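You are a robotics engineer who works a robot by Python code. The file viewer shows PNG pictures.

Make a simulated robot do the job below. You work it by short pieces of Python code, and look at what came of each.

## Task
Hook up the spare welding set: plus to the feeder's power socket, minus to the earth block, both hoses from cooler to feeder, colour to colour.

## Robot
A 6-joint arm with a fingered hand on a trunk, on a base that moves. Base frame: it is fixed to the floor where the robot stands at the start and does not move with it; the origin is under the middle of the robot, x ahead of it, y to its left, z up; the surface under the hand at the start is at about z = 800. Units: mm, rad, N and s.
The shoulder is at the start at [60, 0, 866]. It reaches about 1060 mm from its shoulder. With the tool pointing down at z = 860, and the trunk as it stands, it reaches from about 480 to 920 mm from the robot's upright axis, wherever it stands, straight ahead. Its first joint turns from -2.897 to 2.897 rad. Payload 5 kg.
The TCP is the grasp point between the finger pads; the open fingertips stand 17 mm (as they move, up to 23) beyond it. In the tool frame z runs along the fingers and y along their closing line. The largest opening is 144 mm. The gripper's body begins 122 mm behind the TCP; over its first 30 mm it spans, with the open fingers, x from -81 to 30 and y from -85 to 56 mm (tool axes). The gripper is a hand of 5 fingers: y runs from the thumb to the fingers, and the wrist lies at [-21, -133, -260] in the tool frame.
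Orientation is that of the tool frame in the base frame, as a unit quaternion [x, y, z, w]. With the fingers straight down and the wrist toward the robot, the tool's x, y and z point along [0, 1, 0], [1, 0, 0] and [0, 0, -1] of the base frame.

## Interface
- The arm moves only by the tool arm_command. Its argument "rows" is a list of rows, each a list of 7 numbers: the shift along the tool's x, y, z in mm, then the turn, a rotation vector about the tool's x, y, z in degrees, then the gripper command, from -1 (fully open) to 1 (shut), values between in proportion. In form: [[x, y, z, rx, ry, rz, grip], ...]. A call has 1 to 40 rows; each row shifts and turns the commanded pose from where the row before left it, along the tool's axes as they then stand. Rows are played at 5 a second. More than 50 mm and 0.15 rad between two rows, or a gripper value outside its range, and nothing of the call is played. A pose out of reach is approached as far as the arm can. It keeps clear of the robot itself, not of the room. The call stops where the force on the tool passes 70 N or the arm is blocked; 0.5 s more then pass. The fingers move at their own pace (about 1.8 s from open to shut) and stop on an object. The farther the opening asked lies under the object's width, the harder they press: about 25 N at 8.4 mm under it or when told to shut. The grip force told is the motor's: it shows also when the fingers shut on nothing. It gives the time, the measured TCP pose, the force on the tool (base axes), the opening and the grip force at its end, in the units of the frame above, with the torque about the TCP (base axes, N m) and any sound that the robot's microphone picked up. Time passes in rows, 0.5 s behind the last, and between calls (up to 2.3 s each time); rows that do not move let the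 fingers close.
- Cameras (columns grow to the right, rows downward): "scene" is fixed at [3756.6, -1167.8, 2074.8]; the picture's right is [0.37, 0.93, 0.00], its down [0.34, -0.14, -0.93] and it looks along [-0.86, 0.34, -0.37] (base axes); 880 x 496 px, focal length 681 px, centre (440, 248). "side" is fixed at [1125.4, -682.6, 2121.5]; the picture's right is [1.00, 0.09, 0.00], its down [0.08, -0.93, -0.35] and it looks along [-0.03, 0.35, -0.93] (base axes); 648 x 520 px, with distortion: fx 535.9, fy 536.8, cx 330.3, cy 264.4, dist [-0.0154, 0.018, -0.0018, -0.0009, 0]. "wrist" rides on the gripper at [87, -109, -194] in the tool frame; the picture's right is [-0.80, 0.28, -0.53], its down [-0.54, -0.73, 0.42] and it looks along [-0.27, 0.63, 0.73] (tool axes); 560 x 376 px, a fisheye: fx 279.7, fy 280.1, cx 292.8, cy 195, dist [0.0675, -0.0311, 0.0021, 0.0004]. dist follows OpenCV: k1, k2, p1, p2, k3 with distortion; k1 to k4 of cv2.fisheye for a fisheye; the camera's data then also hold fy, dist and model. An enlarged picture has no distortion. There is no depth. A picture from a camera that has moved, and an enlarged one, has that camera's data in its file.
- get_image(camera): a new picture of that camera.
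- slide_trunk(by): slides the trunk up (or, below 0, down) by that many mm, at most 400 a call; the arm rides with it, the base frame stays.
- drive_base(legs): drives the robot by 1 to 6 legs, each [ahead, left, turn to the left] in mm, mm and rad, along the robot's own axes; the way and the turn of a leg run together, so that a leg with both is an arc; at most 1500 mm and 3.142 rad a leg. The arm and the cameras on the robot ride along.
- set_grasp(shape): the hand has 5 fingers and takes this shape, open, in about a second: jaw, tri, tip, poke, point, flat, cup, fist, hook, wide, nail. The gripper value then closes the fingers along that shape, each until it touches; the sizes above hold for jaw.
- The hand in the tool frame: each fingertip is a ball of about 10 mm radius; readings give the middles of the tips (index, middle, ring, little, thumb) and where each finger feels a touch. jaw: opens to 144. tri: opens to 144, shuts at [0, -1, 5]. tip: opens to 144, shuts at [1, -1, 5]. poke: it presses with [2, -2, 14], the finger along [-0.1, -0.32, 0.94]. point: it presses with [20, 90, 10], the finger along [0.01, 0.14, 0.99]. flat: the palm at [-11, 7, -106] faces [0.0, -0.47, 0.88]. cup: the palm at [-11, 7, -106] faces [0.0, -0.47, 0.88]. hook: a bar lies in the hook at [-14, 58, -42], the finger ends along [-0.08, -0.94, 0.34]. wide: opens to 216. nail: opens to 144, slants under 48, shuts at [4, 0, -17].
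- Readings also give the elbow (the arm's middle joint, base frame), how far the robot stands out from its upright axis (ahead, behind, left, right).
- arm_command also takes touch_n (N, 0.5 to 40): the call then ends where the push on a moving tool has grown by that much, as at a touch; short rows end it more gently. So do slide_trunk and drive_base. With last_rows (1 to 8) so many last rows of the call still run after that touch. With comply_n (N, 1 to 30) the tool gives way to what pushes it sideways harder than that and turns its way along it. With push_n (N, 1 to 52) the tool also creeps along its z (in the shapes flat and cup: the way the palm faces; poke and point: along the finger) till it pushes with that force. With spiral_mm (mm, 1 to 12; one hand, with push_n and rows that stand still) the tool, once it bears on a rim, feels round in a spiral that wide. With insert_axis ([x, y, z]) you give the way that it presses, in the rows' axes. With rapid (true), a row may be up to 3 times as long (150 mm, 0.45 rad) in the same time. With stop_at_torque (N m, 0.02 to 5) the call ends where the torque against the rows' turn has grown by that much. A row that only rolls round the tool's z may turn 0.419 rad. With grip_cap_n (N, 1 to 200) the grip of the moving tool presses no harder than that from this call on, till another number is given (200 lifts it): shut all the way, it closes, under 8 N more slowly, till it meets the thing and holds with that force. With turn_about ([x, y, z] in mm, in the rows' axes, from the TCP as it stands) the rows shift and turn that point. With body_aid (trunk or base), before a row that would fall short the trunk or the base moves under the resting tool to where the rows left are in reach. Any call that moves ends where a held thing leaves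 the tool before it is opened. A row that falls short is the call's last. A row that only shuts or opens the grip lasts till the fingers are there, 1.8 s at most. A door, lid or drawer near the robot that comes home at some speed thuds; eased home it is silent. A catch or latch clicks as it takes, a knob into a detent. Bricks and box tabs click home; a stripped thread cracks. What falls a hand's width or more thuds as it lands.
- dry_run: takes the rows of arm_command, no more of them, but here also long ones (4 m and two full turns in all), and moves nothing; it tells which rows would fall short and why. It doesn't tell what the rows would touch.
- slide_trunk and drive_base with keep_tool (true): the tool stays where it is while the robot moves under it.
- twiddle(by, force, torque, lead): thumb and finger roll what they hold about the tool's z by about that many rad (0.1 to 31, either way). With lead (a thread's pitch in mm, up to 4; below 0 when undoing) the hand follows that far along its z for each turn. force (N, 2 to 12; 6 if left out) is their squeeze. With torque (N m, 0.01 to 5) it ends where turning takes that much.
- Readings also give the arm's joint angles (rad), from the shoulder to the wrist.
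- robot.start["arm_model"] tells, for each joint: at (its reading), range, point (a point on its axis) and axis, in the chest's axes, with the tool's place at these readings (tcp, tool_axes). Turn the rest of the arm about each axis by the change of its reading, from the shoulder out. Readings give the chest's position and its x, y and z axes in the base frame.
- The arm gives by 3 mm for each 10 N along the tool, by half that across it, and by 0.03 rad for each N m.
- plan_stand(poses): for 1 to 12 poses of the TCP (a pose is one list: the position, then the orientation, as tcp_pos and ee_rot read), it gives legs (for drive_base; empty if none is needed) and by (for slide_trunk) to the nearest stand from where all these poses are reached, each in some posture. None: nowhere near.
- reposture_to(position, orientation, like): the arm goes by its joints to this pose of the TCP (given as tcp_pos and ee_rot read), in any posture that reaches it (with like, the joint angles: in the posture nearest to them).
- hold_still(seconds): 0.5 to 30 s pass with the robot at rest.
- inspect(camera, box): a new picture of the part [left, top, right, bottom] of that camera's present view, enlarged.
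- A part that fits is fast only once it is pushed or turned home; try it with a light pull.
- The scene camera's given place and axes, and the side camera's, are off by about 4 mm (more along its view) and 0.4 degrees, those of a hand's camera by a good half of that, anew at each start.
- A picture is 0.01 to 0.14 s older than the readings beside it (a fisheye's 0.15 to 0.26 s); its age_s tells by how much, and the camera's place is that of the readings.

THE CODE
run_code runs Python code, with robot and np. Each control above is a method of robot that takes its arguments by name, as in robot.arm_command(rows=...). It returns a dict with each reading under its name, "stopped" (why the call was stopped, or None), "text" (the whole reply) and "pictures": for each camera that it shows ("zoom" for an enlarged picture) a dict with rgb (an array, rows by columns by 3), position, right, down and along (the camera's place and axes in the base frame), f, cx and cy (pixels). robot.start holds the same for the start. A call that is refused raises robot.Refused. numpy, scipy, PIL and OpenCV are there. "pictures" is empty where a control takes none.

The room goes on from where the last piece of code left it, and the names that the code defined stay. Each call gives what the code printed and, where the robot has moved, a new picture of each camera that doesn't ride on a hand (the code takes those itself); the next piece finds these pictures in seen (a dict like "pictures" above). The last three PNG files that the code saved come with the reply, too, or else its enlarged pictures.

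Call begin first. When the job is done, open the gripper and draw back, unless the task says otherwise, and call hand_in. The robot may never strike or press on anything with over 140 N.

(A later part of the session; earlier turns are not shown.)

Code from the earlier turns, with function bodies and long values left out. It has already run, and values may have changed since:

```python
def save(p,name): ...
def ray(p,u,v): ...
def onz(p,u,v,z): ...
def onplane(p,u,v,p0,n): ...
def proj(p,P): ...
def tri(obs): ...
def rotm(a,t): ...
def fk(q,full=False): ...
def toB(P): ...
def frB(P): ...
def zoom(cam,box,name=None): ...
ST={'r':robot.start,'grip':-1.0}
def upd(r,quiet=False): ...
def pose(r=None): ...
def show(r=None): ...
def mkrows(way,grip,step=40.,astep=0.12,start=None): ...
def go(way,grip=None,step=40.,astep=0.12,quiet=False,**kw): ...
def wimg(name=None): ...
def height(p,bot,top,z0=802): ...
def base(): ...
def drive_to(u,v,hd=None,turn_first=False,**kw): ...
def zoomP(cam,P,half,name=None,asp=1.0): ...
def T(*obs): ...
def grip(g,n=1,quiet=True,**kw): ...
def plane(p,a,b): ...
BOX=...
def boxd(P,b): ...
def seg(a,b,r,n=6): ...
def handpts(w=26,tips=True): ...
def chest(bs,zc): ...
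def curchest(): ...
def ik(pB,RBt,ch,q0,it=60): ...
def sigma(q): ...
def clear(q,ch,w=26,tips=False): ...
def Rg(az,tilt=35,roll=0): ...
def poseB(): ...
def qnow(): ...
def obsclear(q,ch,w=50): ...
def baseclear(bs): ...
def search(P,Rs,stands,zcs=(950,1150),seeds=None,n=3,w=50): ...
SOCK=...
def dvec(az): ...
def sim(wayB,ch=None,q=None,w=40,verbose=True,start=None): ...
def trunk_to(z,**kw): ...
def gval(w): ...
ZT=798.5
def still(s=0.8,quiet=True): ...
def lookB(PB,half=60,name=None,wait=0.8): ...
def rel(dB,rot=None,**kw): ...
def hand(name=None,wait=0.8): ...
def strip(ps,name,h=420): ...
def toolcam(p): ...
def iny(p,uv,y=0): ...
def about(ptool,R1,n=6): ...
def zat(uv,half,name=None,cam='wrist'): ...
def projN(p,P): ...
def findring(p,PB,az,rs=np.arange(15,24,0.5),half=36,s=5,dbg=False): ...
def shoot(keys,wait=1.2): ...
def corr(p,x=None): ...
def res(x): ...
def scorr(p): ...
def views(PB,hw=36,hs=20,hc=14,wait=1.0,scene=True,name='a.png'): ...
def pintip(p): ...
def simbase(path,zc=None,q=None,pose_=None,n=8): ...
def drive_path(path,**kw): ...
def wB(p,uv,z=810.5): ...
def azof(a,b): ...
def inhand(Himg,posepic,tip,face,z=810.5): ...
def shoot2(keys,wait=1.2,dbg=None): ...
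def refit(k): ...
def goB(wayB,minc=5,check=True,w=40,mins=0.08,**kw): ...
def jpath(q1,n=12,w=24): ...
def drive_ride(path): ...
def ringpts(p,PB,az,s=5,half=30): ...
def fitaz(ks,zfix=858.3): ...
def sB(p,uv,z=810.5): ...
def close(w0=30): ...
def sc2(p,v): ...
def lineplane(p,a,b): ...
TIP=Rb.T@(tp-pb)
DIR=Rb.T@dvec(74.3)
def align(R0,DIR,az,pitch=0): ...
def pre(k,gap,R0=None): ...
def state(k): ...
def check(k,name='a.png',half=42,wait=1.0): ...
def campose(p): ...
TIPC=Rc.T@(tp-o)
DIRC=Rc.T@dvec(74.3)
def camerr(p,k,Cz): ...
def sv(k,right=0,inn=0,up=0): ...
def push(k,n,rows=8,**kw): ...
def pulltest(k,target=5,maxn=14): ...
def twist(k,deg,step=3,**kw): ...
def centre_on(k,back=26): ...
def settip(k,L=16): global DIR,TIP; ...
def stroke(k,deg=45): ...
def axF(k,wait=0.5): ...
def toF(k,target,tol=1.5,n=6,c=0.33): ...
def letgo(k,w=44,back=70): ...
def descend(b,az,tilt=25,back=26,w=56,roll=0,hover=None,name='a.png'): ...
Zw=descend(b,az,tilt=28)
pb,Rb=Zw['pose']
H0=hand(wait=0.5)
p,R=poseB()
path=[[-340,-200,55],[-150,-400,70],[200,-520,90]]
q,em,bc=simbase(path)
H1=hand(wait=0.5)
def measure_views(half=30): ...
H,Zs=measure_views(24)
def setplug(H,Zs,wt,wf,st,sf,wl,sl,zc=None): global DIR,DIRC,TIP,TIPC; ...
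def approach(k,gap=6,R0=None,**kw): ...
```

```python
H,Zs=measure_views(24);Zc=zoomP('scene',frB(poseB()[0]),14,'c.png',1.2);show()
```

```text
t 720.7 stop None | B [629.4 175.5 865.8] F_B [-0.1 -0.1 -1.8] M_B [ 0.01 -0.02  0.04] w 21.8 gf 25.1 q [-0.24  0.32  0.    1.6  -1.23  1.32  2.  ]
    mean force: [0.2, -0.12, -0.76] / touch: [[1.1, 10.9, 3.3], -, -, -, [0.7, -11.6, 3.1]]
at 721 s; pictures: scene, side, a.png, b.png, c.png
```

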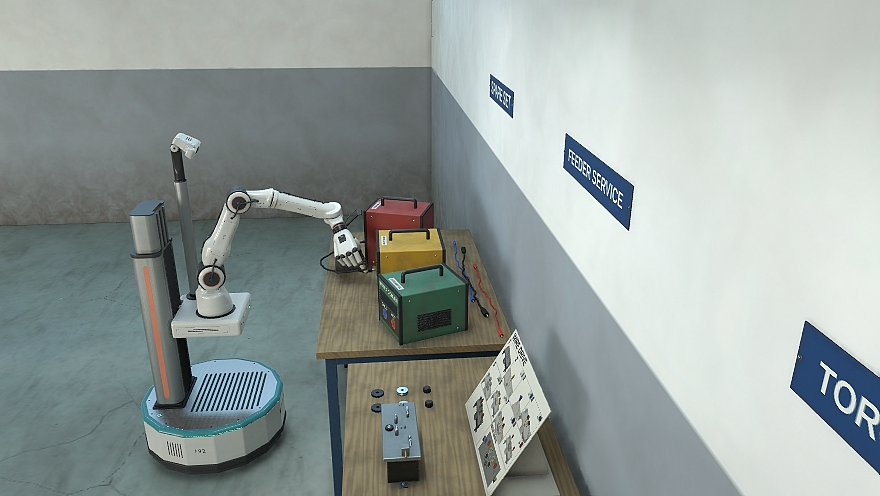

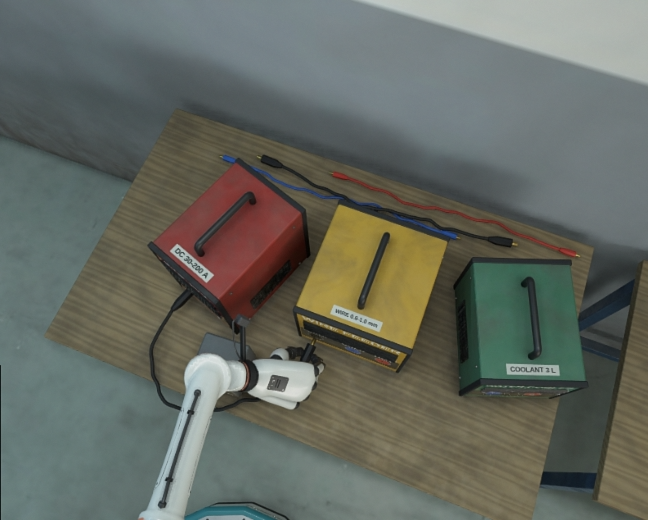

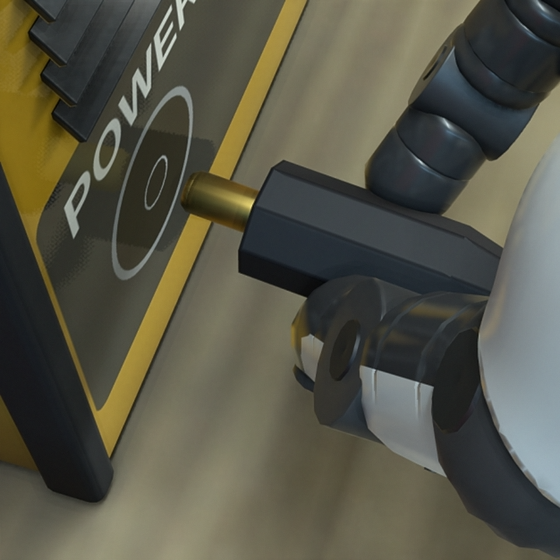

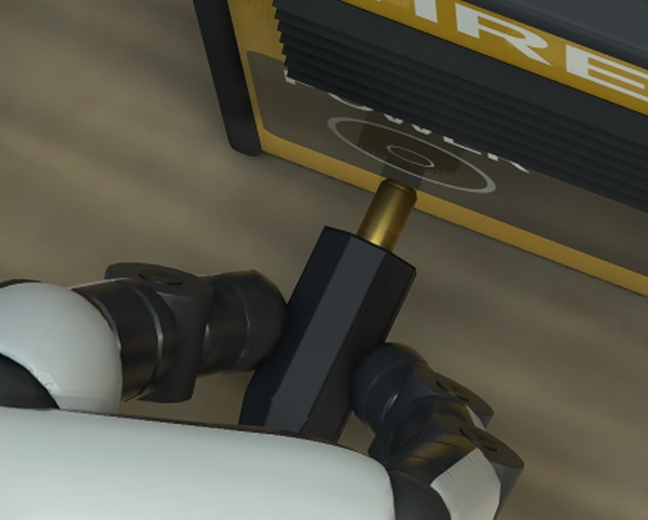

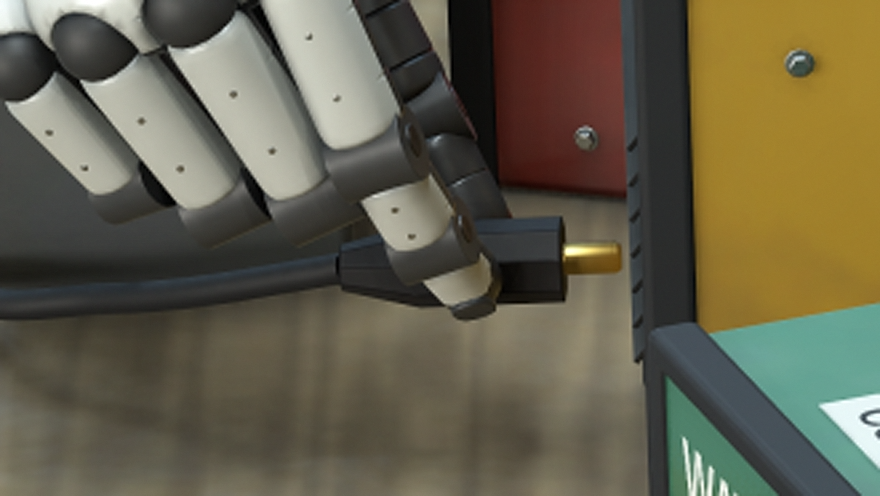

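```python
setplug(H,Zs,(187,191),(262,217),(399,186),(370,247),((259,215),(452,272)),((353,235),(270,425)))
def relerr(k,H,Zs,ws,ss):
    Hc=corr(H);pb,Rb=H['pose'];S_=sc2(Zs,pb[1]+30);so,e=T((Hc,*ws),(S_,*ss));az=SOCK[k][1];d=pb+Rb@TIP-so
    out=np.array([d@dvec(az-90),d@dvec(az),d[2]]);print('socket',so,e,'err right/in/up',out.round(1));return out
e=relerr('power',H,Zs,(156,182),(411,155))
def insert(k,e,L=16,fix=True):
    pb,Rb=poseB()
    if fix:
        R1=align(Rb,DIR,SOCK[k][1]);goB([(pb+Rb@TIP-R1@TIP+sv(k,-e[0],0,-e[2]),R1)],check=False,quiet=True)
    r=rel(sv(k,0,-e[1]+8,0),step=1.2,touch_n=4.5);s=state(k)
    return r
insert('power',e)
pc,Cz=check('power');camerr(pc,'power',Cz)
```

```text
tip [630.7 220.1 857.8] [0.1, 0.1] face [629.8 204.3 857.6] [0.6, 0.6] L 15.8 az/pitch pts (86.7, np.float64(0.7)) lines (88.5, np.float64(-1.3))
TIP [35.1 -0.2 28.7] DIR [0.868 0.004 0.496] tilt 29.7
socket [630.7 227.1 857.9] [0.2, 0.2] err right/in/up [-0.  -7.  -0.1]
t 724.6 stop stopped in row 13: the force on the tool changed by as much as was asked; the commanded pose now lies on the row's line, as far along as the tool got | B [631.3 187.4 866.1] F_B [ 1.5 -0.7 -0.6] M_B [ 0.03  0.01 -0.01] w 21.7 gf 25.1 q [-0.22  0.33  0.    1.58 -1.22  1.26  1.99]
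    touch: [[0.7, 10.4, 5.5], -, -, -, [0.5, -10.9, 2.7]] / joints allow a turn about the tool's z of: [2.269, -1.222] / stopped in row 13: the force on the tool changed by as much as was asked; the commanded pose now lies on the row's line, as far along as the tool got
   tip right/in/up [1.4 4.1 0.6] F [ 1.5 -0.7 -0.6]
   socket by z [-0.6 -0.9  0. ] by radius [-1.3 -1.4  1.5] score 46
   tip right/in/up [1.3 4.1 0.6] F [ 1.5 -1.2 -0.6]
   by camera: right/in/up [ 1.   6.1 -0.6] yaw -0.4 pitch -0.3 tip px [196. 216.]
at 726 s; pictures: scene, side, a.png
```

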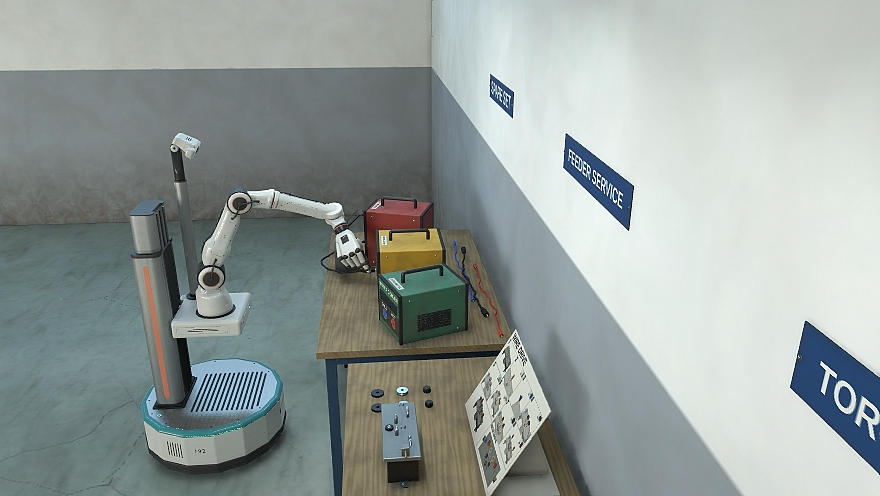

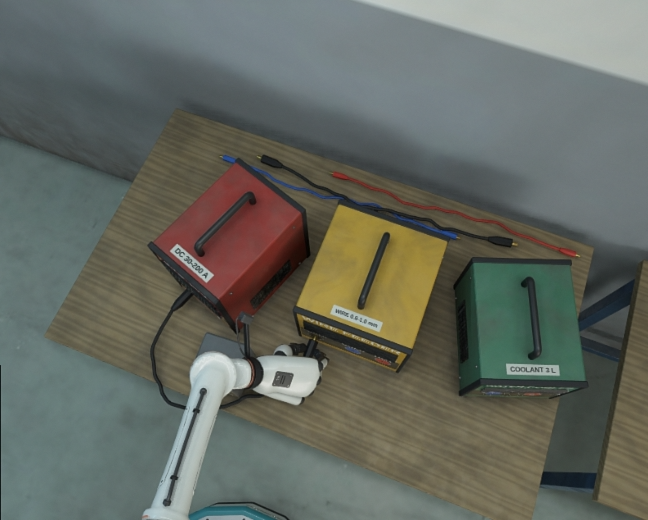

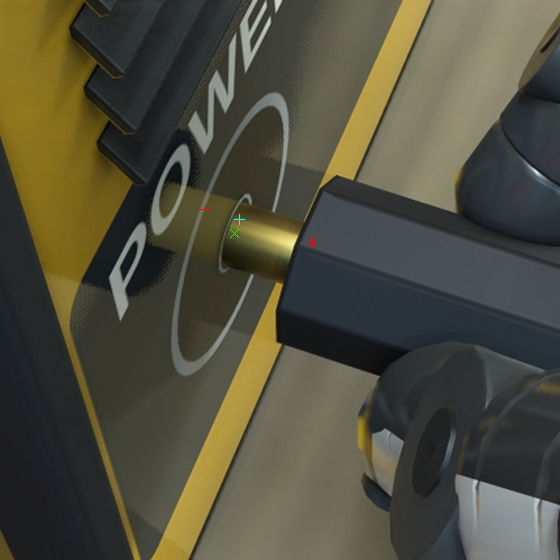

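```python
def home(k,forces=(9,15,21),rows=9):
    heard=False
    for n in forces:
        push(k,n,rows=rows)
        if 'snap' in ST['r']['text'] or 'click' in ST['r']['text']: heard=True;break
    return heard
ok=home('power');print('snap',ok)
pc,Cz=check('power');camerr(pc,'power',Cz)
if ok:
    toF('power',-12);toF('power',5);toF('power',-1)
    letgo('power')
    goB([([640,60,1000],Rg(90,35))],w=44)
    pc,Cz=check('power','b.png',half=30)
```

```text
t 727.5 stop None | B [632.1 192.9 864.9] F_B [ 1.2 -5.9  0.7] M_B [ 0.02 -0.02 -0.04] w 21.7 gf 24.7 q [-0.22  0.34  0.    1.56 -1.21  1.27  1.98]
    mean force: [0.03, -5.25, 0.12] / touch: [[1.0, 11.5, 5.5], -, -, -, [-0.4, -10.8, 3.2]] / joints allow a turn about the tool's z of: [2.269, -1.222]
   tip right/in/up [ 2.2  9.7 -0.8] F [ 1.1 -5.9  0.7]
t 729.5 stop None | B [630.6 194.8 866.7] F_B [  0.3 -13.8   0.7] M_B [-0.04 -0.03 -0.09] w 21.9 gf 25.1 q [-0.22  0.35  0.    1.55 -1.21  1.28  1.97]
    mean force: [-2.19, -11.67, 1.18] / touch: [[0.8, 11.7, 4.9], -, -, -, [-0.4, -9.7, 2.8]] / joints allow a turn about the tool's z of: [2.269, -1.222]
   tip right/in/up [ 0.9 11.5  1. ] F [  0.3 -13.8   0.7]
t 731.5 stop None | B [631.1 198.5 866.3] F_B [  2.5 -18.4   1.8] M_B [-0.05  0.01 -0.18] w 21.8 gf 24.7 q [-0.22  0.37  0.    1.53 -1.21  1.29  1.96]
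    mean force: [-4.03, -17.38, 1.78] / touch: [[1.6, 11.9, 5.0], -, -, -, [-0.7, -9.4, 2.7]] / joints allow a turn about the tool's z of: [2.269, -1.222]
   tip right/in/up [ 1.6 15.2  0.5] F [  2.4 -18.4   1.8]
snap False
   socket by z [ 0.3 -1.5  0. ] by radius [-1.1 -2.2  2.9] score 39
   tip right/in/up [ 1.6 15.3  0.6] F [  1.  -18.6   2.1]
   by camera: right/in/up [ 0.9 15.6  1.6] yaw -0.8 pitch -0.5 tip px [130. 185.]
at 733 s; pictures: scene, side, a.png
```

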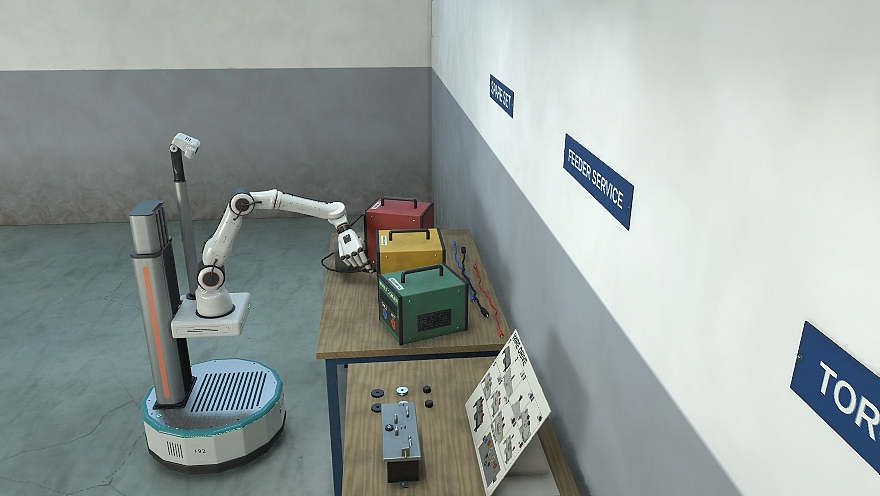

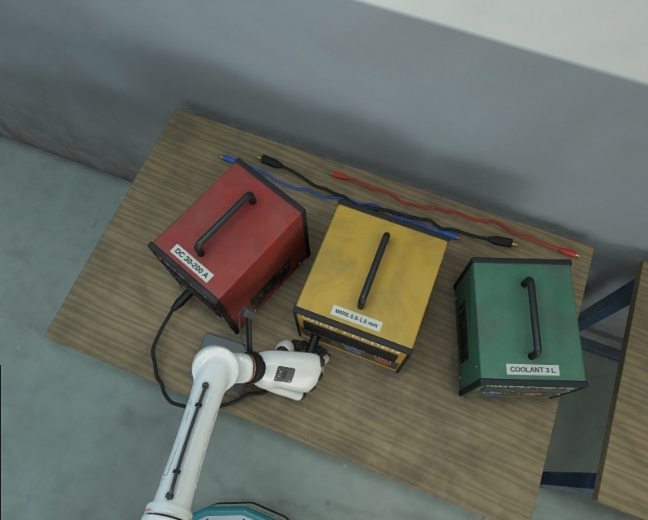

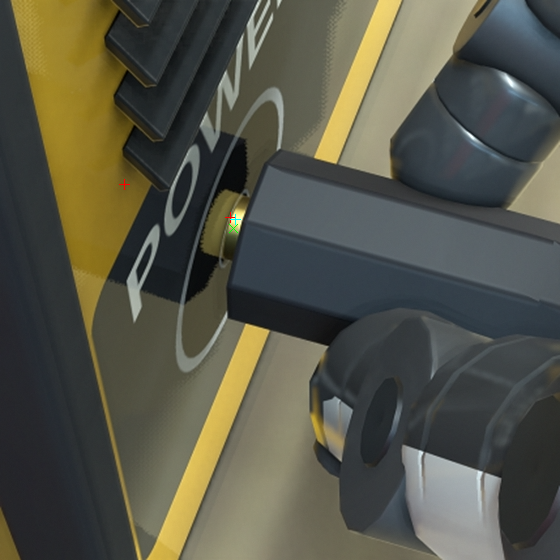

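```python
rel(sv('power',-1.0,0,0.3),quiet=True)
ok=home('power',(24,28));print('snap',ok)
pc,Cz=check('power');camerr(pc,'power',Cz)
if ok:
    toF('power',-12);toF('power',5);toF('power',-1)
    letgo('power')
    goB([([640,60,1000],Rg(90,35))],w=44)
    pc,Cz=check('power','b.png',half=30)
```

```text
t 734.8 stop None | B [630.7 201.8 866.8] F_B [  0.5 -21.9   2.1] M_B [-0.1   0.05 -0.19] w 21.7 gf 25.6 q [-0.22  0.38  0.    1.51 -1.21  1.29  1.95]
    mean force: [-4.23, -19.66, 2.5] / touch: [[0.6, 13.0, 5.4], -, -, -, [-2.8, -8.8, 3.4]] / joints allow a turn about the tool's z of: [2.269, -1.222] / heard: snap
   tip right/in/up [ 1.3 18.5  1.1] F [  0.3 -21.9   2.1]
snap True
   socket by z [ 0.3 -0.7  0. ] by radius [-1.2 -1.3  2.9] score 35
   tip right/in/up [ 1.2 18.7  1. ] F [  0.2 -22.    2.6]
   by camera: right/in/up [ 0.8 20.3  1.4] yaw -0.9 pitch -0.6 tip px [ 90. 179.]
  toF -12 [(-22.3, 18.7), (-16.0, 18.1), (-12.8, 17.6)]
  toF 5 [(-12.9, 17.6), (-4.1, 17.4), (2.2, 16.6), (7.0, 16.2), (4.8, 16.3)]
  toF -1 [(4.8, 16.4), (2.0, 16.7), (-1.3, 18.2)]
sim: err 0.000 smin 0.35 jump 0.07 [(75, 'yel'), (131, 'red')] [-0.28 -0.12  0.    1.83 -1.26  1.42  1.88]
t 750.5 stop None | B [639.8  58.4 997.8] F_B [ 0.8  0.3 -0.4] M_B [0.05 0.01 0.  ] w 46.2 gf 0.1 q [-0.29 -0.13  0.    1.84 -1.27  1.42  1.89]
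    joints allow a turn about the tool's z of: [2.269, -1.222]
   socket by z [ 1.1 -1.3  0. ] by radius [ 1.4 -0.8 -0.8] score 43
   tip right/in/up [   8.3 -123.9  136.2] F [-0.1  0.5  0.9]
at 751 s; pictures: scene, side, a.png, b.png
```

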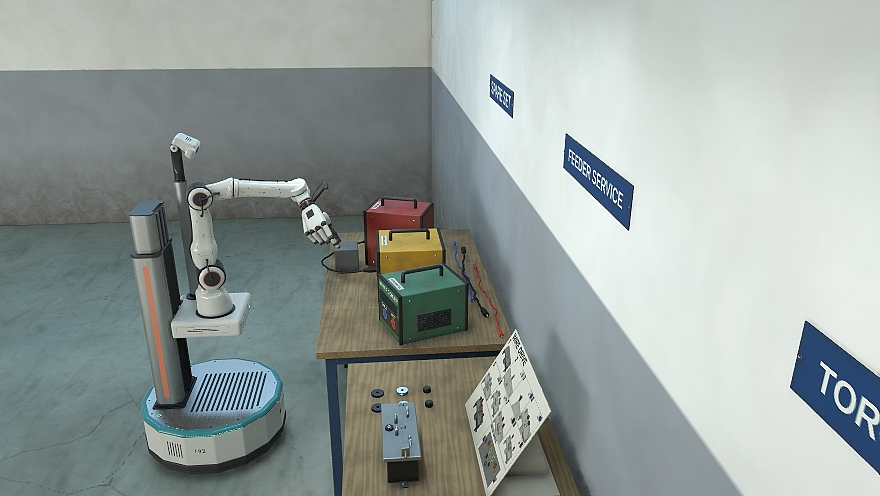

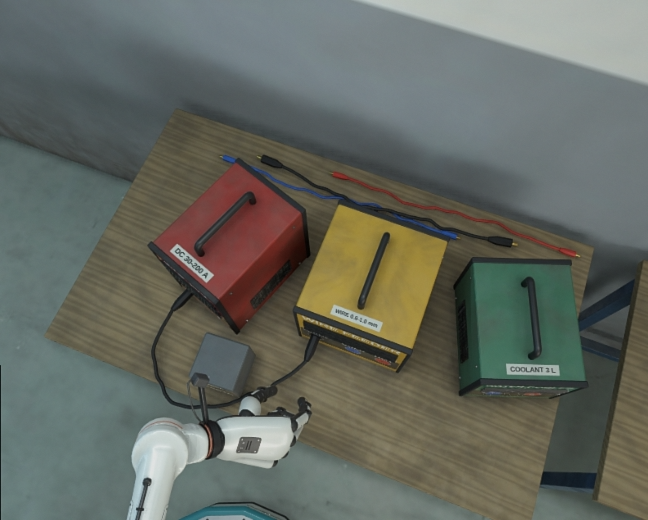

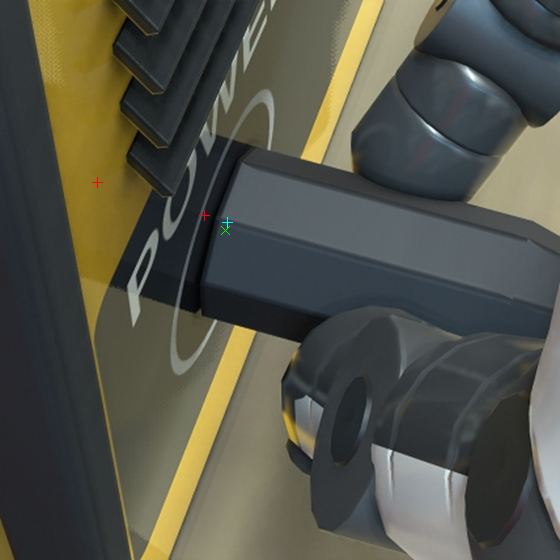

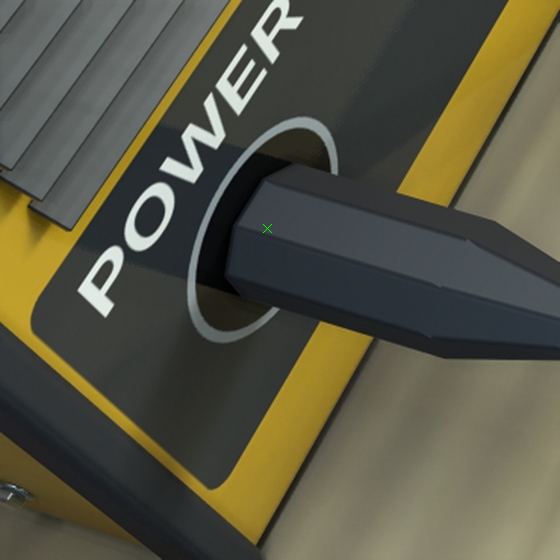

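```python
def handpts(w=26,tips=True):
    h=w/2+10
    L=seg([0,-h-8,-25],[3,-h-22,-70],13,3)+seg([3,-h-24,-90],[0,-55,-160],20,4)+seg([2,h+13,-20],[8,h+25,-50],11,3)+seg([8,h+25,-50],[18,30,-105],13,3)
    L+=[[-24,46,-42,12],[-46,45,-53,12],[-68,42,-72,12],[-18,40,-75,12],[-40,38,-85,12],[-62,34,-100,12],[-14,15,-50,11],[-38,12,-60,11],[-56,8,-75,11]]
    L+=seg([15,18,-110],[-65,12,-115],18,5)+seg([5,-30,-160],[-55,-30,-160],28,4)+seg([-21,-70,-190],[-21,-133,-260],42,4)
    L+=[[87,-109,-194,22]]+seg([87,-120,-210],[20,-133,-255],12,3)
    if tips: L+=[[0,h,5.5,10],[0,-h,4,12]]
    return np.array(L)
Zs=zoom('side',[170,300,290,410],'a.png')
goB([([520,-30,1000],Rg(90,35))],w=44,quiet=True);still();Wb=wimg();Zb=zoomP('wrist',frB([450,70,860]),95,'b.png')
def addplug(k,L=66,r=13):
    c=np.array(SOCK[k][0])-dvec(SOCK[k][1])*L/2;BOX['p_'+k]=((c[0],c[1]),SOCK[k][1]-90,r,L/2,c[2]-r,c[2]+r)
addplug('plus');addplug('power')
```

```text
at 754 s; pictures: scene, side, a.png, b.png
```

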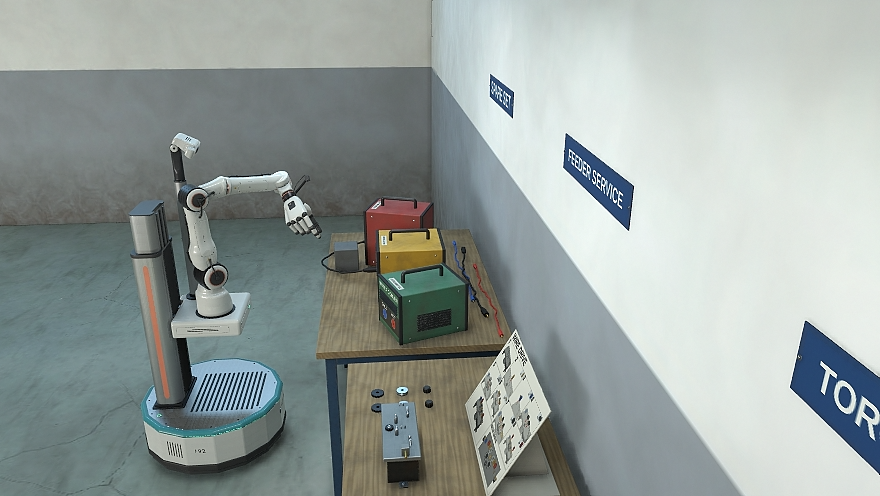

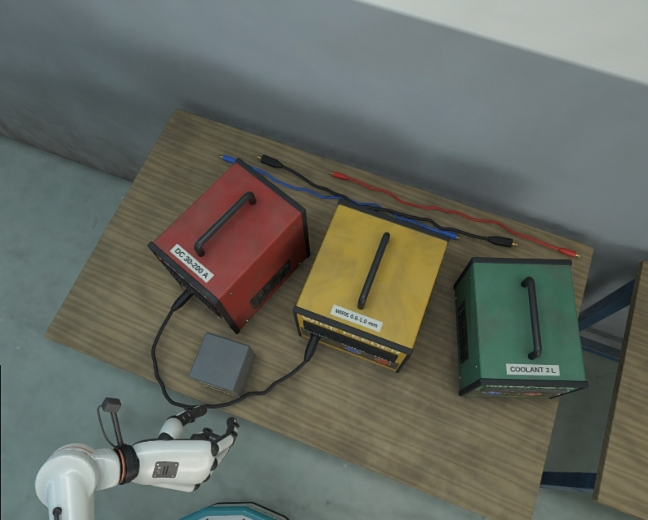

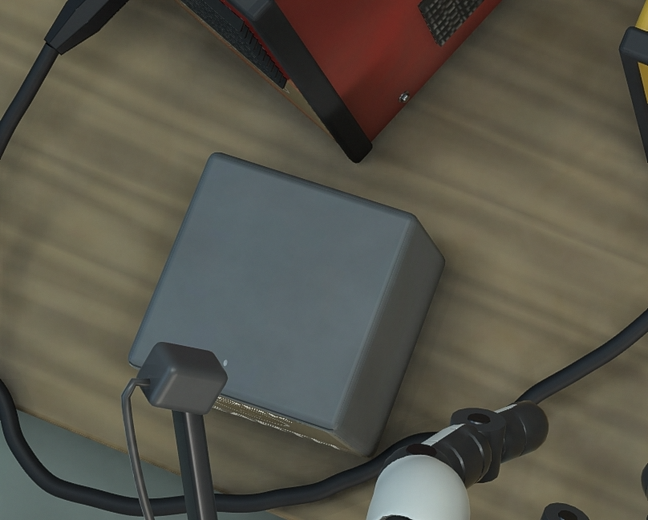

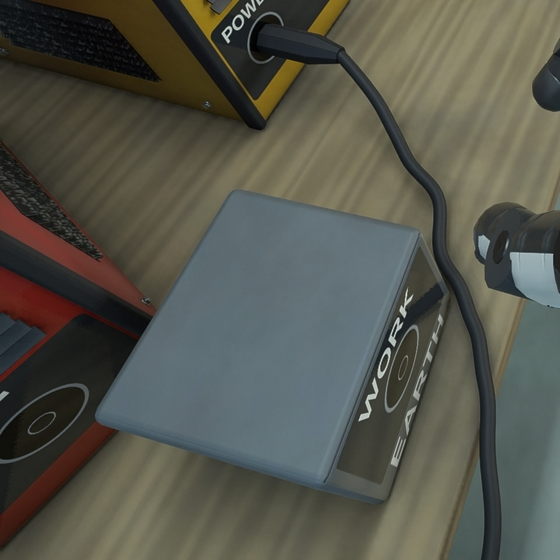

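```python
S_=sc2(Zs,90);Wc=corr(Zb)
cs=[T((S_,*a),(Wc,*b)) for a,b in [((213,152),(95,420)),((414,213),(235,190)),((335,429),(420,231)),((129,362),(323,483))]]
print(cs)
c=np.mean([x[0] for x in cs],0);print(c)
BOX['earth']=((c[0],c[1]),3.6,np.linalg.norm(cs[0][0]-cs[1][0])/2+1,np.linalg.norm(cs[1][0]-cs[2][0])/2+1,ZT,c[2]+1);print(BOX['earth'])
def handclear(pB,R,w=24,skip=()):
    H=handpts(w,False);W=H[:,:3]@R.T+pB
    return sorted((round(float((boxd(W,b)-H[:,3]).min())),n) for n,b in BOX.items() if n not in skip)[:3]
k='minus'
for tilt in (10,20,28,36):
    for roll in (-10,-20,-30):
        R=Rg(71.1,tilt,roll);d=dvec(71.1);pB=np.array(SOCK[k][0])-d*28-R@np.array([-7.5*np.sin(np.radians(tilt)),0,7.5*np.cos(np.radians(tilt))])
        print(tilt,roll,handclear(pB,R),'open',handclear(pB,R,34)[:2],'at -25',handclear(pB-d*25,R)[0])
print('k2L');search([328,661,817],{t:Rg(181,t) for t in (-20,-30,-40)},[[-355,v,0] for v in (150,300,420)],zcs=(950,1100),n=2)
```

```text
[(array([394.2, 137.7, 899.6]), [0.2, 0.2]), (array([501.6, 143.7, 903.4]), [1.6, 1.6]), (array([508.6,  35.9, 904.4]), [1.0, 1.0]), (array([402.2,  30. , 901.1]), [0.2, 0.2])]
[451.65   86.825 902.125]
((np.float64(451.65000000000003), np.float64(86.82499999999999)), 3.6, np.float64(54.81728346916074), np.float64(55.015831012768835), 798.5, np.float64(903.125))
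10 -10 [(-27, 'red'), (-5, 'earth'), (31, 'p_plus')] open [(-27, 'red'), (-5, 'earth')] at -25 (-27, 'red')
10 -20 [(1, 'earth'), (4, 'red'), (22, 'p_plus')] open [(1, 'earth'), (4, 'red')] at -25 (-7, 'earth')
10 -30 [(8, 'red'), (9, 'earth'), (11, 'p_plus')] open [(6, 'p_plus'), (7, 'earth')] at -25 (0, 'earth')
20 -10 [(-15, 'red'), (-10, 'earth'), (31, 'p_plus')] open [(-15, 'red'), (-10, 'earth')] at -25 (-11, 'earth')
20 -20 [(-4, 'earth'), (7, 'red'), (21, 'p_plus')] open [(-4, 'earth'), (7, 'red')] at -25 (-6, 'earth')
20 -30 [(4, 'earth'), (11, 'p_plus'), (16, 'red')] open [(4, 'earth'), (6, 'p_plus')] at -25 (1, 'earth')
28 -10 [(-16, 'earth'), (14, 'red'), (31, 'p_plus')] open [(-16, 'earth'), (14, 'red')] at -25 (-10, 'earth')
28 -20 [(-9, 'earth'), (19, 'red'), (20, 'p_plus')] open [(-9, 'earth'), (16, 'p_plus')] at -25 (-5, 'earth')
28 -30 [(0, 'earth'), (11, 'p_plus'), (19, 'red')] open [(0, 'earth'), (6, 'p_plus')] at -25 (1, 'earth')
36 -10 [(-17, 'earth'), (21, 'red'), (29, 'p_plus')] open [(-17, 'earth'), (21, 'red')] at -25 (-10, 'earth')
36 -20 [(-11, 'earth'), (19, 'p_plus'), (21, 'red')] open [(-11, 'earth'), (15, 'p_plus')] at -25 (-4, 'earth')
36 -30 [(-3, 'earth'), (10, 'p_plus'), (21, 'red')] open [(-3, 'earth'), (6, 'p_plus')] at -25 (2, 'earth')
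k2L
   (27, -20, [-355, 150, 0], 950, [-0.6, 0.77, 0.0, 1.16, 0.41, 0.77, -1.7], 0.24, [(35, 'red'), (27, 'red')])
   (27, -20, [-355, 150, 0], 1100, [-0.6, 0.96, 0.0, 1.21, 0.73, 0.56, -1.94], 0.18, [(35, 'red'), (27, 'red')])
   (62, -30, [-355, 150, 0], 950, [-0.63, 0.68, 0.0, 1.36, 0.56, 0.49, -1.8], 0.18, [(73, 'red'), (62, 'red')])
   (62, -30, [-355, 300, 0], 950, [-0.41, 0.48, 0.0, 1.68, 0.87, 0.57, -2.3], 0.2, [(73, 'red'), (62, 'red')])
   (77, -40, [-355, 300, 0], 950, [-0.44, 0.42, 0.0, 1.82, 1.39, 0.4, -2.81], 0.13, [(77, 'wall'), (88, 'red')])
at 754 s; pictures: none, as the robot has not moved
```

```python
goB([([560,-40,1050],Rg(120,20))],w=44,quiet=True)
trunk_to(1100)
goB([([600,-20,1300],Rg(170,0))],w=44)
drive_ride([[-200,-520,45],[-400,-100,10],[-360,230,0]])
Zs=zoom('side',[245,140,305,188],'a.png');show()
```

```text
t 759.0 stop None | B [ 558.5  -38.  1286.1] F_B [ 0.7 -0.2 -0.3] M_B [-0.03  0.01  0.  ] w 46.2 gf 0.1 q [-0.39 -0.35  0.    1.82 -1.06  1.52  1.16]
   chest 1099.5
sim: err 0.000 smin 0.35 jump 0.14 [(310, 'yel'), (473, 'red')] [-0.07 -0.26  0.    1.66 -0.53  1.31 -0.11]
t 761.2 stop None | B [ 600.1  -21.2 1301.4] F_B [-0.3  0.3 -0.3] M_B [0.   0.02 0.  ] w 46.2 gf 0.0 q [-0.06 -0.26  0.    1.65 -0.52  1.32 -0.12]
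    joints allow a turn about the tool's z of: [1.571, -1.92]
t 767.5 stop None | B [ 163.5 -129.3 1301. ] F_B [-0.5  0.2  0.4] M_B [0.04 0.01 0.02] w 46.2 gf 0.1 q [-0.06 -0.26  0.    1.65 -0.52  1.32 -0.12]
   base [-204.  -528.2   45.2]
t 771.9 stop None | B [ 130.7   14.1 1301.2] F_B [-0.3  0.2  0. ] M_B [ 0.01  0.   -0.06] w 46.2 gf 0.1 q [-0.06 -0.26  0.    1.65 -0.52  1.32 -0.12]
   base [-396.4  -94.6    9.7]
t 774.7 stop None | B [ 179.5  245.7 1301.6] F_B [-0.2  0.7 -0.2] M_B [-0.02  0.03 -0.04] w 46.2 gf 0.0 q [-0.06 -0.26  0.    1.65 -0.52  1.32 -0.12]
   base [-360.9  225.    -0.2]
t 774.7 stop None | B [ 179.5  245.7 1301.6] F_B [-0.2  0.7 -0.2] M_B [-0.02  0.03 -0.04] w 46.2 gf 0.0 q [-0.06 -0.26  0.    1.65 -0.52  1.32 -0.12]
at 775 s; pictures: scene, side, a.png
```

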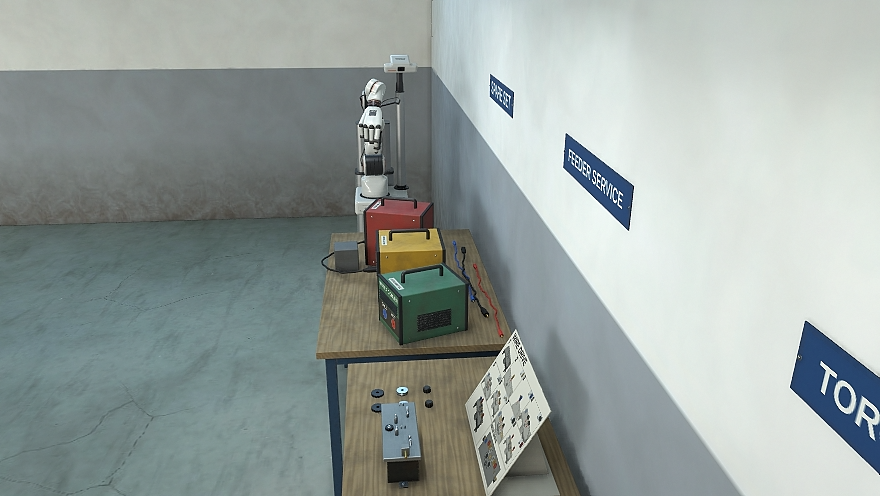

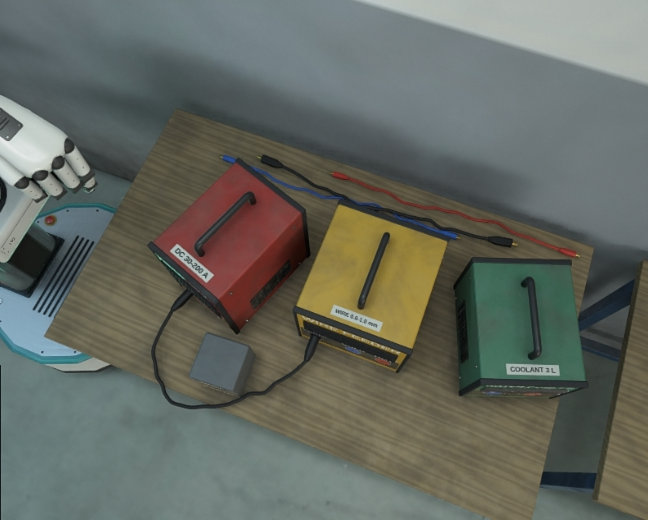

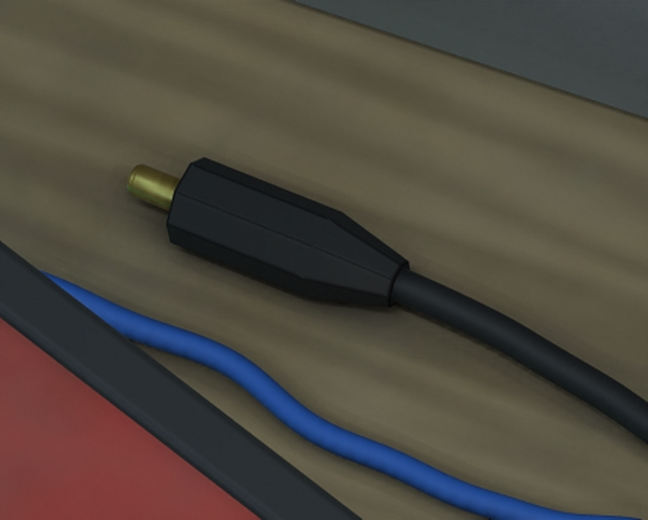

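```python
b=sB(Zs,(184,200));c=sB(Zs,(399,284));az=azof(b,c);print(b,c,az,[sB(Zs,uv,802.5).round(1) for uv in [(140,325),(225,362),(300,418)]])
Pg=b-dvec(az)*22;Rk=Rg(az,-28)
grip(gval(36),2)
goB([([150,520,1200],Rg(150,-10)),([200,640,1050],Rk)],w=36)
trunk_to(960,keep_tool=True)
goB([([Pg[0]-10,Pg[1],900],Rk),([Pg[0],Pg[1],845],Rk)],w=36,step=25)
Zw=lookB([Pg[0],Pg[1],810],55,'a.png')
```

```text
[296.108 653.521 810.5  ] [358.555 650.449 810.5  ] 177.18367871336415 [array([297.6, 619.3, 802.5]), array([322.8, 617.2, 802.5]), array([347.6, 609. , 802.5])]
sim: err 0.000 smin 0.18 jump 0.15 [(103, 'wall'), (207, 'wall')] [-0.64  0.17  0.    1.87  0.5   0.48 -1.66]
t 780.1 stop None | B [ 202.4  639.8 1051.6] F_B [-0.3  0.6  0.1] M_B [ 0.02 -0.01 -0.01] w 38.6 gf 0.1 q [-0.63  0.17  0.    1.86  0.48  0.48 -1.66]
    joints allow a turn about the tool's z of: [0.175, -1.571]
t 782.8 stop None | B [ 202.6  640.1 1051.7] F_B [-0.1 -0.7  1.1] M_B [0.02 0.01 0.03] w 38.6 gf 0.0 q [-0.63  0.09  0.    1.62  0.16  0.82 -1.47]
   chest 959.6
sim: err 0.000 smin 0.19 jump 0.08 [(52, 'bench'), (69, 'red')] [-0.53  0.52  0.    1.56  0.64  0.51 -1.89]
t 785.9 stop None | B [318.8 654.1 845. ] F_B [-0.2  0.4  0.7] M_B [-0.01  0.03 -0.01] w 38.6 gf 0.1 q [-0.53  0.52  0.    1.56  0.65  0.52 -1.9 ]
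    joints allow a turn about the tool's z of: [0.349, -1.396]
at 787 s; pictures: scene, side, a.png
```

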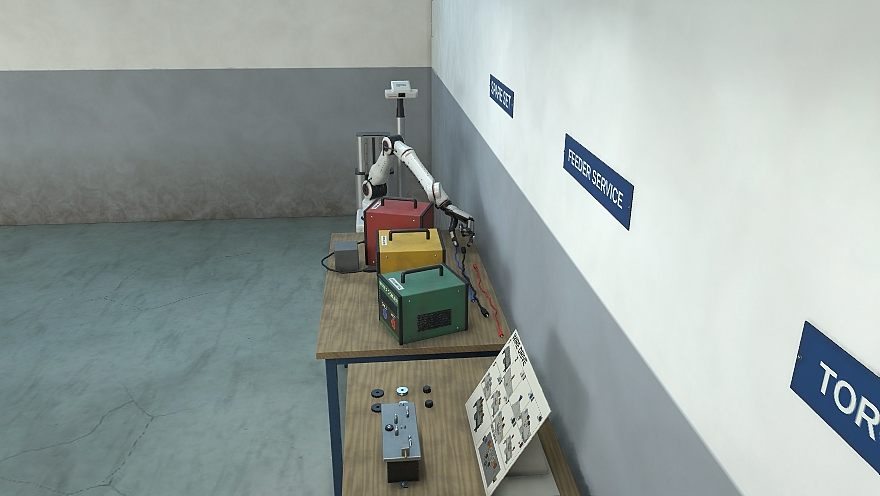

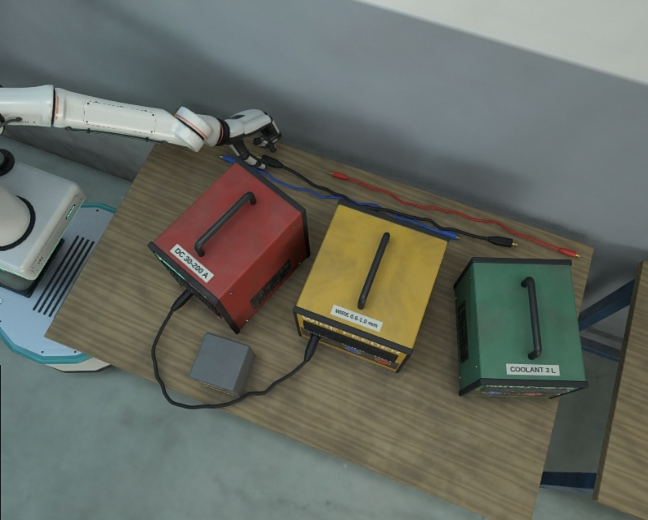

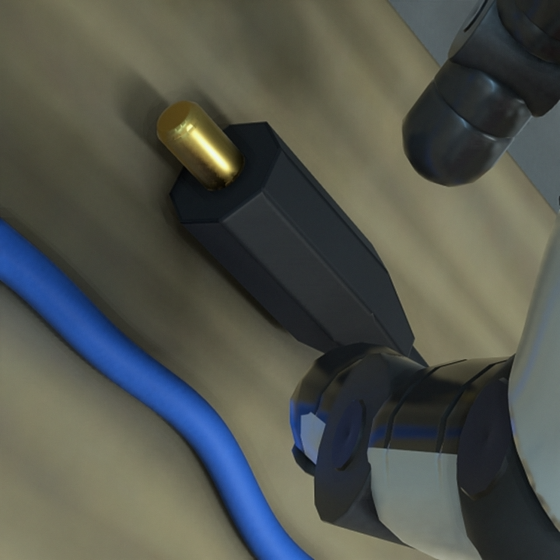

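```python
b=wB(Zw,(225,172));a=wB(Zw,(176,119));print(b,a,azof(a,b),wB(Zw,(195,405),802.5))
Pg=b-dvec(az)*21.5+[0,2,0]
grip(gval(31),2)
goB([([Pg[0],Pg[1],828],Rk)],w=32,step=10,touch_n=3)
goB([([Pg[0],Pg[1],811],Rk)],step=1.5,touch_n=2,check=False)
Zw=lookB(Pg,55,'a.png');show()
```

```text
[296.455 655.282 810.5  ] [280.926 656.137 810.5  ] 176.85022728317836 [319.527 620.989 802.5  ]
sim: err 0.000 smin 0.17 jump 0.04 [(35, 'bench'), (71, 'red')] [-0.54  0.54  0.    1.56  0.69  0.48 -1.93]
t 789.3 stop None | B [317.5 655.9 827.3] F_B [-0.4 -0.2  0.4] M_B [ 0.01 -0.02  0.  ] w 30.1 gf 0.0 q [-0.54  0.53  0.    1.57  0.69  0.48 -1.92]
    joints allow a turn about the tool's z of: [0.349, -1.396]
t 791.0 stop stopped in row 6: the force on the tool changed by as much as was asked; the commanded pose now lies on the row's line, as far along as the tool got | B [317.  653.9 821.7] F_B [0.2 0.1 0.9] M_B [-0.02  0.04  0.01] w 30.6 gf 0.0 q [-0.54  0.54  0.    1.58  0.72  0.48 -1.96]
    joints allow a turn about the tool's z of: [0.175, -1.396] / stopped in row 6: the force on the tool changed by as much as was asked; the commanded pose now lies on the row's line, as far along as the tool got
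t 792.0 stop None | B [316.8 653.9 822. ] F_B [-1.2 -0.6  2.2] M_B [-0.03  0.01 -0.01] w 28.8 gf 0.0 q [-0.54  0.54  0.    1.58  0.71  0.48 -1.95]
    mean force: [-0.11, 0.44, 1.63]
at 792 s; pictures: scene, side, a.png
```

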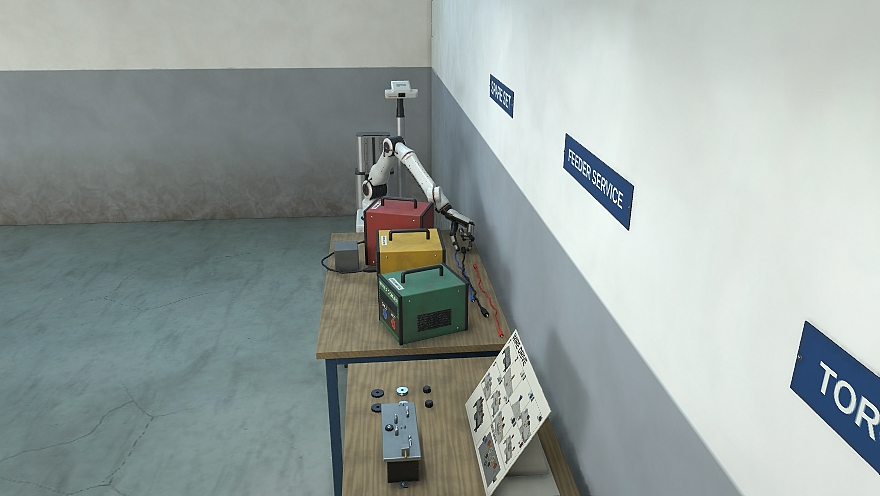

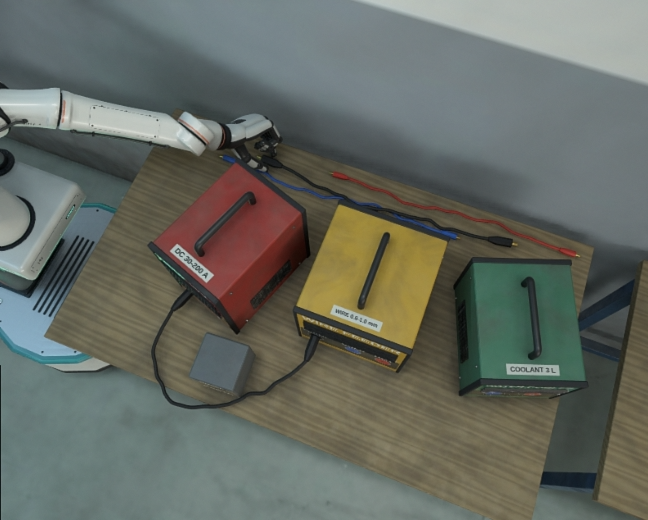

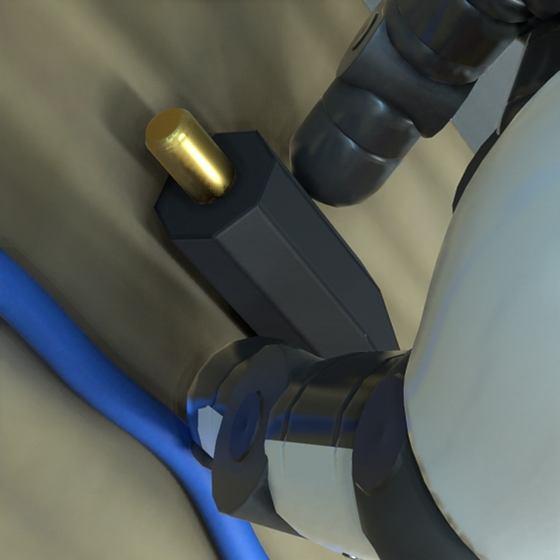

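```python
rel([0,2.5,0.5],quiet=True)
grip(gval(24.5),2,quiet=False)
p,R=poseB()
goB([([p[0],p[1],812],R)],step=1.0,touch_n=2.5,check=False)
Zw=lookB(Pg,55);show()
r=grip(1,4,quiet=False)
rel([0,0,35],step=8)
H0=hand();strip([Zw,H0],'a.png')
```

```text
t 793.8 stop None | B [317.4 656.3 821.5] F_B [-0.3  0.   0.2] M_B [-0.02  0.03  0.01] w 24.5 gf 2.9 q [-0.54  0.55  0.    1.57  0.71  0.48 -1.95]
    mean force: [-0.07, 0.17, 0.2] / touch: [[2.0, 10.5, 6.3], -, -, -, [2.2, -11.8, 6.1]] / joints allow a turn about the tool's z of: [0.175, -1.396]
t 795.4 stop stopped in row 5: the force on the tool changed by as much as was asked; the commanded pose now lies on the row's line, as far along as the tool got | B [317.6 655.5 819.2] F_B [-0.7  0.5  2. ] M_B [-0.03 -0.05 -0.01] w 21.7 gf 1.4 q [-0.54  0.55  0.    1.57  0.72  0.47 -1.95]
    touch: [[1.4, 12.3, 5.4], -, -, -, [-0.3, -10.7, 4.6]] / joints allow a turn about the tool's z of: [0.175, -1.396] / stopped in row 5: the force on the tool changed by as much as was asked; the commanded pose now lies on the row's line, as far along as the tool got
t 796.1 stop None | B [317.6 655.6 818.7] F_B [-0.8 -0.3  0.8] M_B [-0.02  0.05  0.  ] w 21.6 gf 0.5 q [-0.54  0.55  0.    1.57  0.72  0.47 -1.95]
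    mean force: [-0.28, -0.14, 1.29] / touch: [-, -, -, -, [0.3, -11.0, 4.7]]
t 797.5 stop None | B [316.8 657.6 819.4] F_B [ 0.5 -0.2  0.4] M_B [ 0.01 -0.01 -0.03] w 20.4 gf 11.1 q [-0.54  0.55  0.    1.57  0.72  0.47 -1.95]
    mean force: [0.1, -0.39, 0.06] / touch: [[0.6, 11.9, 5.3], -, -, -, [0.0, -11.0, 3.6]] / joints allow a turn about the tool's z of: [0.175, -1.396]
t 798.9 stop None | B [317.6 657.5 856. ] F_B [-0.   0.1 -0.3] M_B [-0.01 -0.01  0.02] w 20.4 gf 25.1 q [-0.54  0.51  0.    1.54  0.6   0.53 -1.85]
    touch: [[1.6, 12.1, 4.9], -, -, -, [0.3, -9.5, 4.2]] / joints allow a turn about the tool's z of: [0.349, -1.222]
at 800 s; pictures: scene, side, a.png
```

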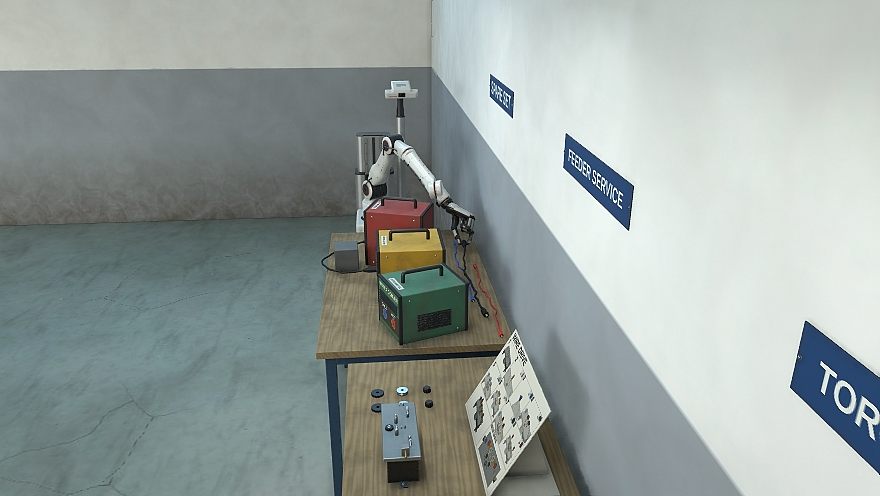

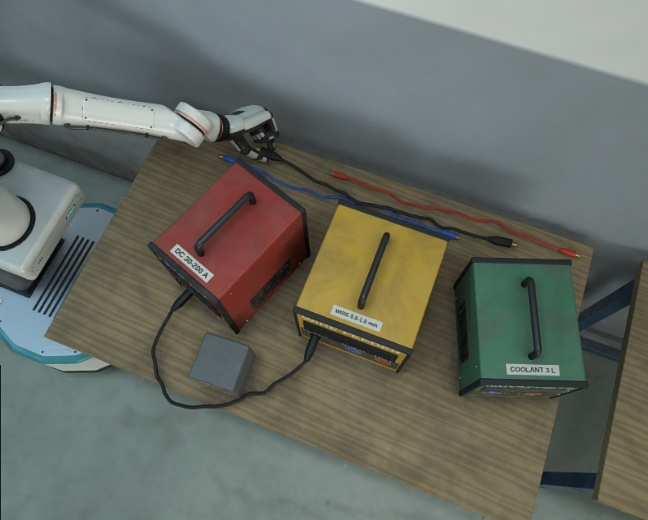

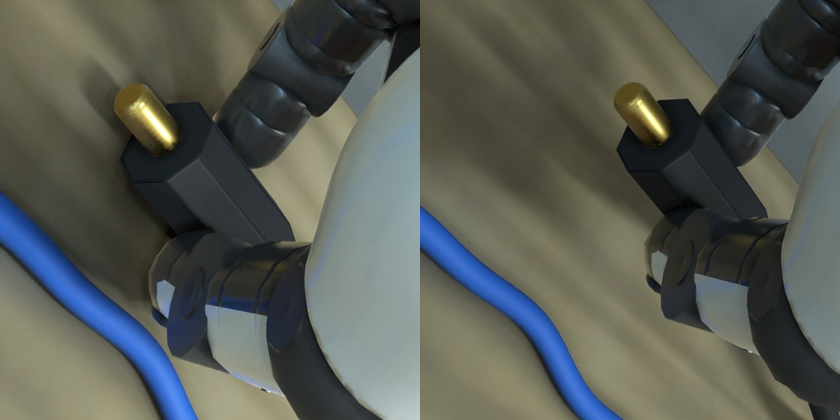

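```python
Rk=Rg(178,-28)
goB([([200,662,865],Rk),([62,665,855],Rk),([60,665,828],Rk)],w=24,step=12)
goB([([60,665,812],Rk)],step=1.5,touch_n=2.5,check=False)
grip(gval(44),2,quiet=False)
rel([0,0,50],quiet=True)
goB([([65,665,880],Rg(178,30))],w=44)
still();Zs=zoom('side',[150,110,210,158],'b.png');Zw=lookB([60,665,810],55,'a.png')
```

```text
sim: err 0.000 smin 0.04 jump 0.37 [(35, 'bench'), (96, 'red')] [-0.89  0.07  0.    2.23  0.8   0.1  -1.63]
Traceback (most recent call last):
  File "code96", line 3, in <module>
    goB([([200,662,865],Rk),([62,665,855],Rk),([60,665,828],Rk)],w=24,step=12)
    ~~~^^^^^^^^^^^^^^^^^^^^^^^^^^^^^^^^^^^^^^^^^^^^^^^^^^^^^^^^^^^^^^^^^^^^^^^
  File "code58", line 5, in goB
    assert s['e']<0.01 and s['c']>=minc and s['jump']<0.7 and s['s']>mins,('unsafe',s)
           ^^^^^^^^^^^^^^^^^^^^^^^^^^^^^^^^^^^^^^^^^^^^^^^^^^^^^^^^^^^^^^
AssertionError: ('unsafe', {'e': 7.119993734264628e-05, 's': np.float64(0.036550750251870774), 'jump': np.float64(0.3672978145891238), 'c': 35, 'q': array([-0.891,  0.067,  0.   ,  2.228,  0.796,  0.101, -1.632])})
at 800 s; pictures: none, as the robot has not moved
```

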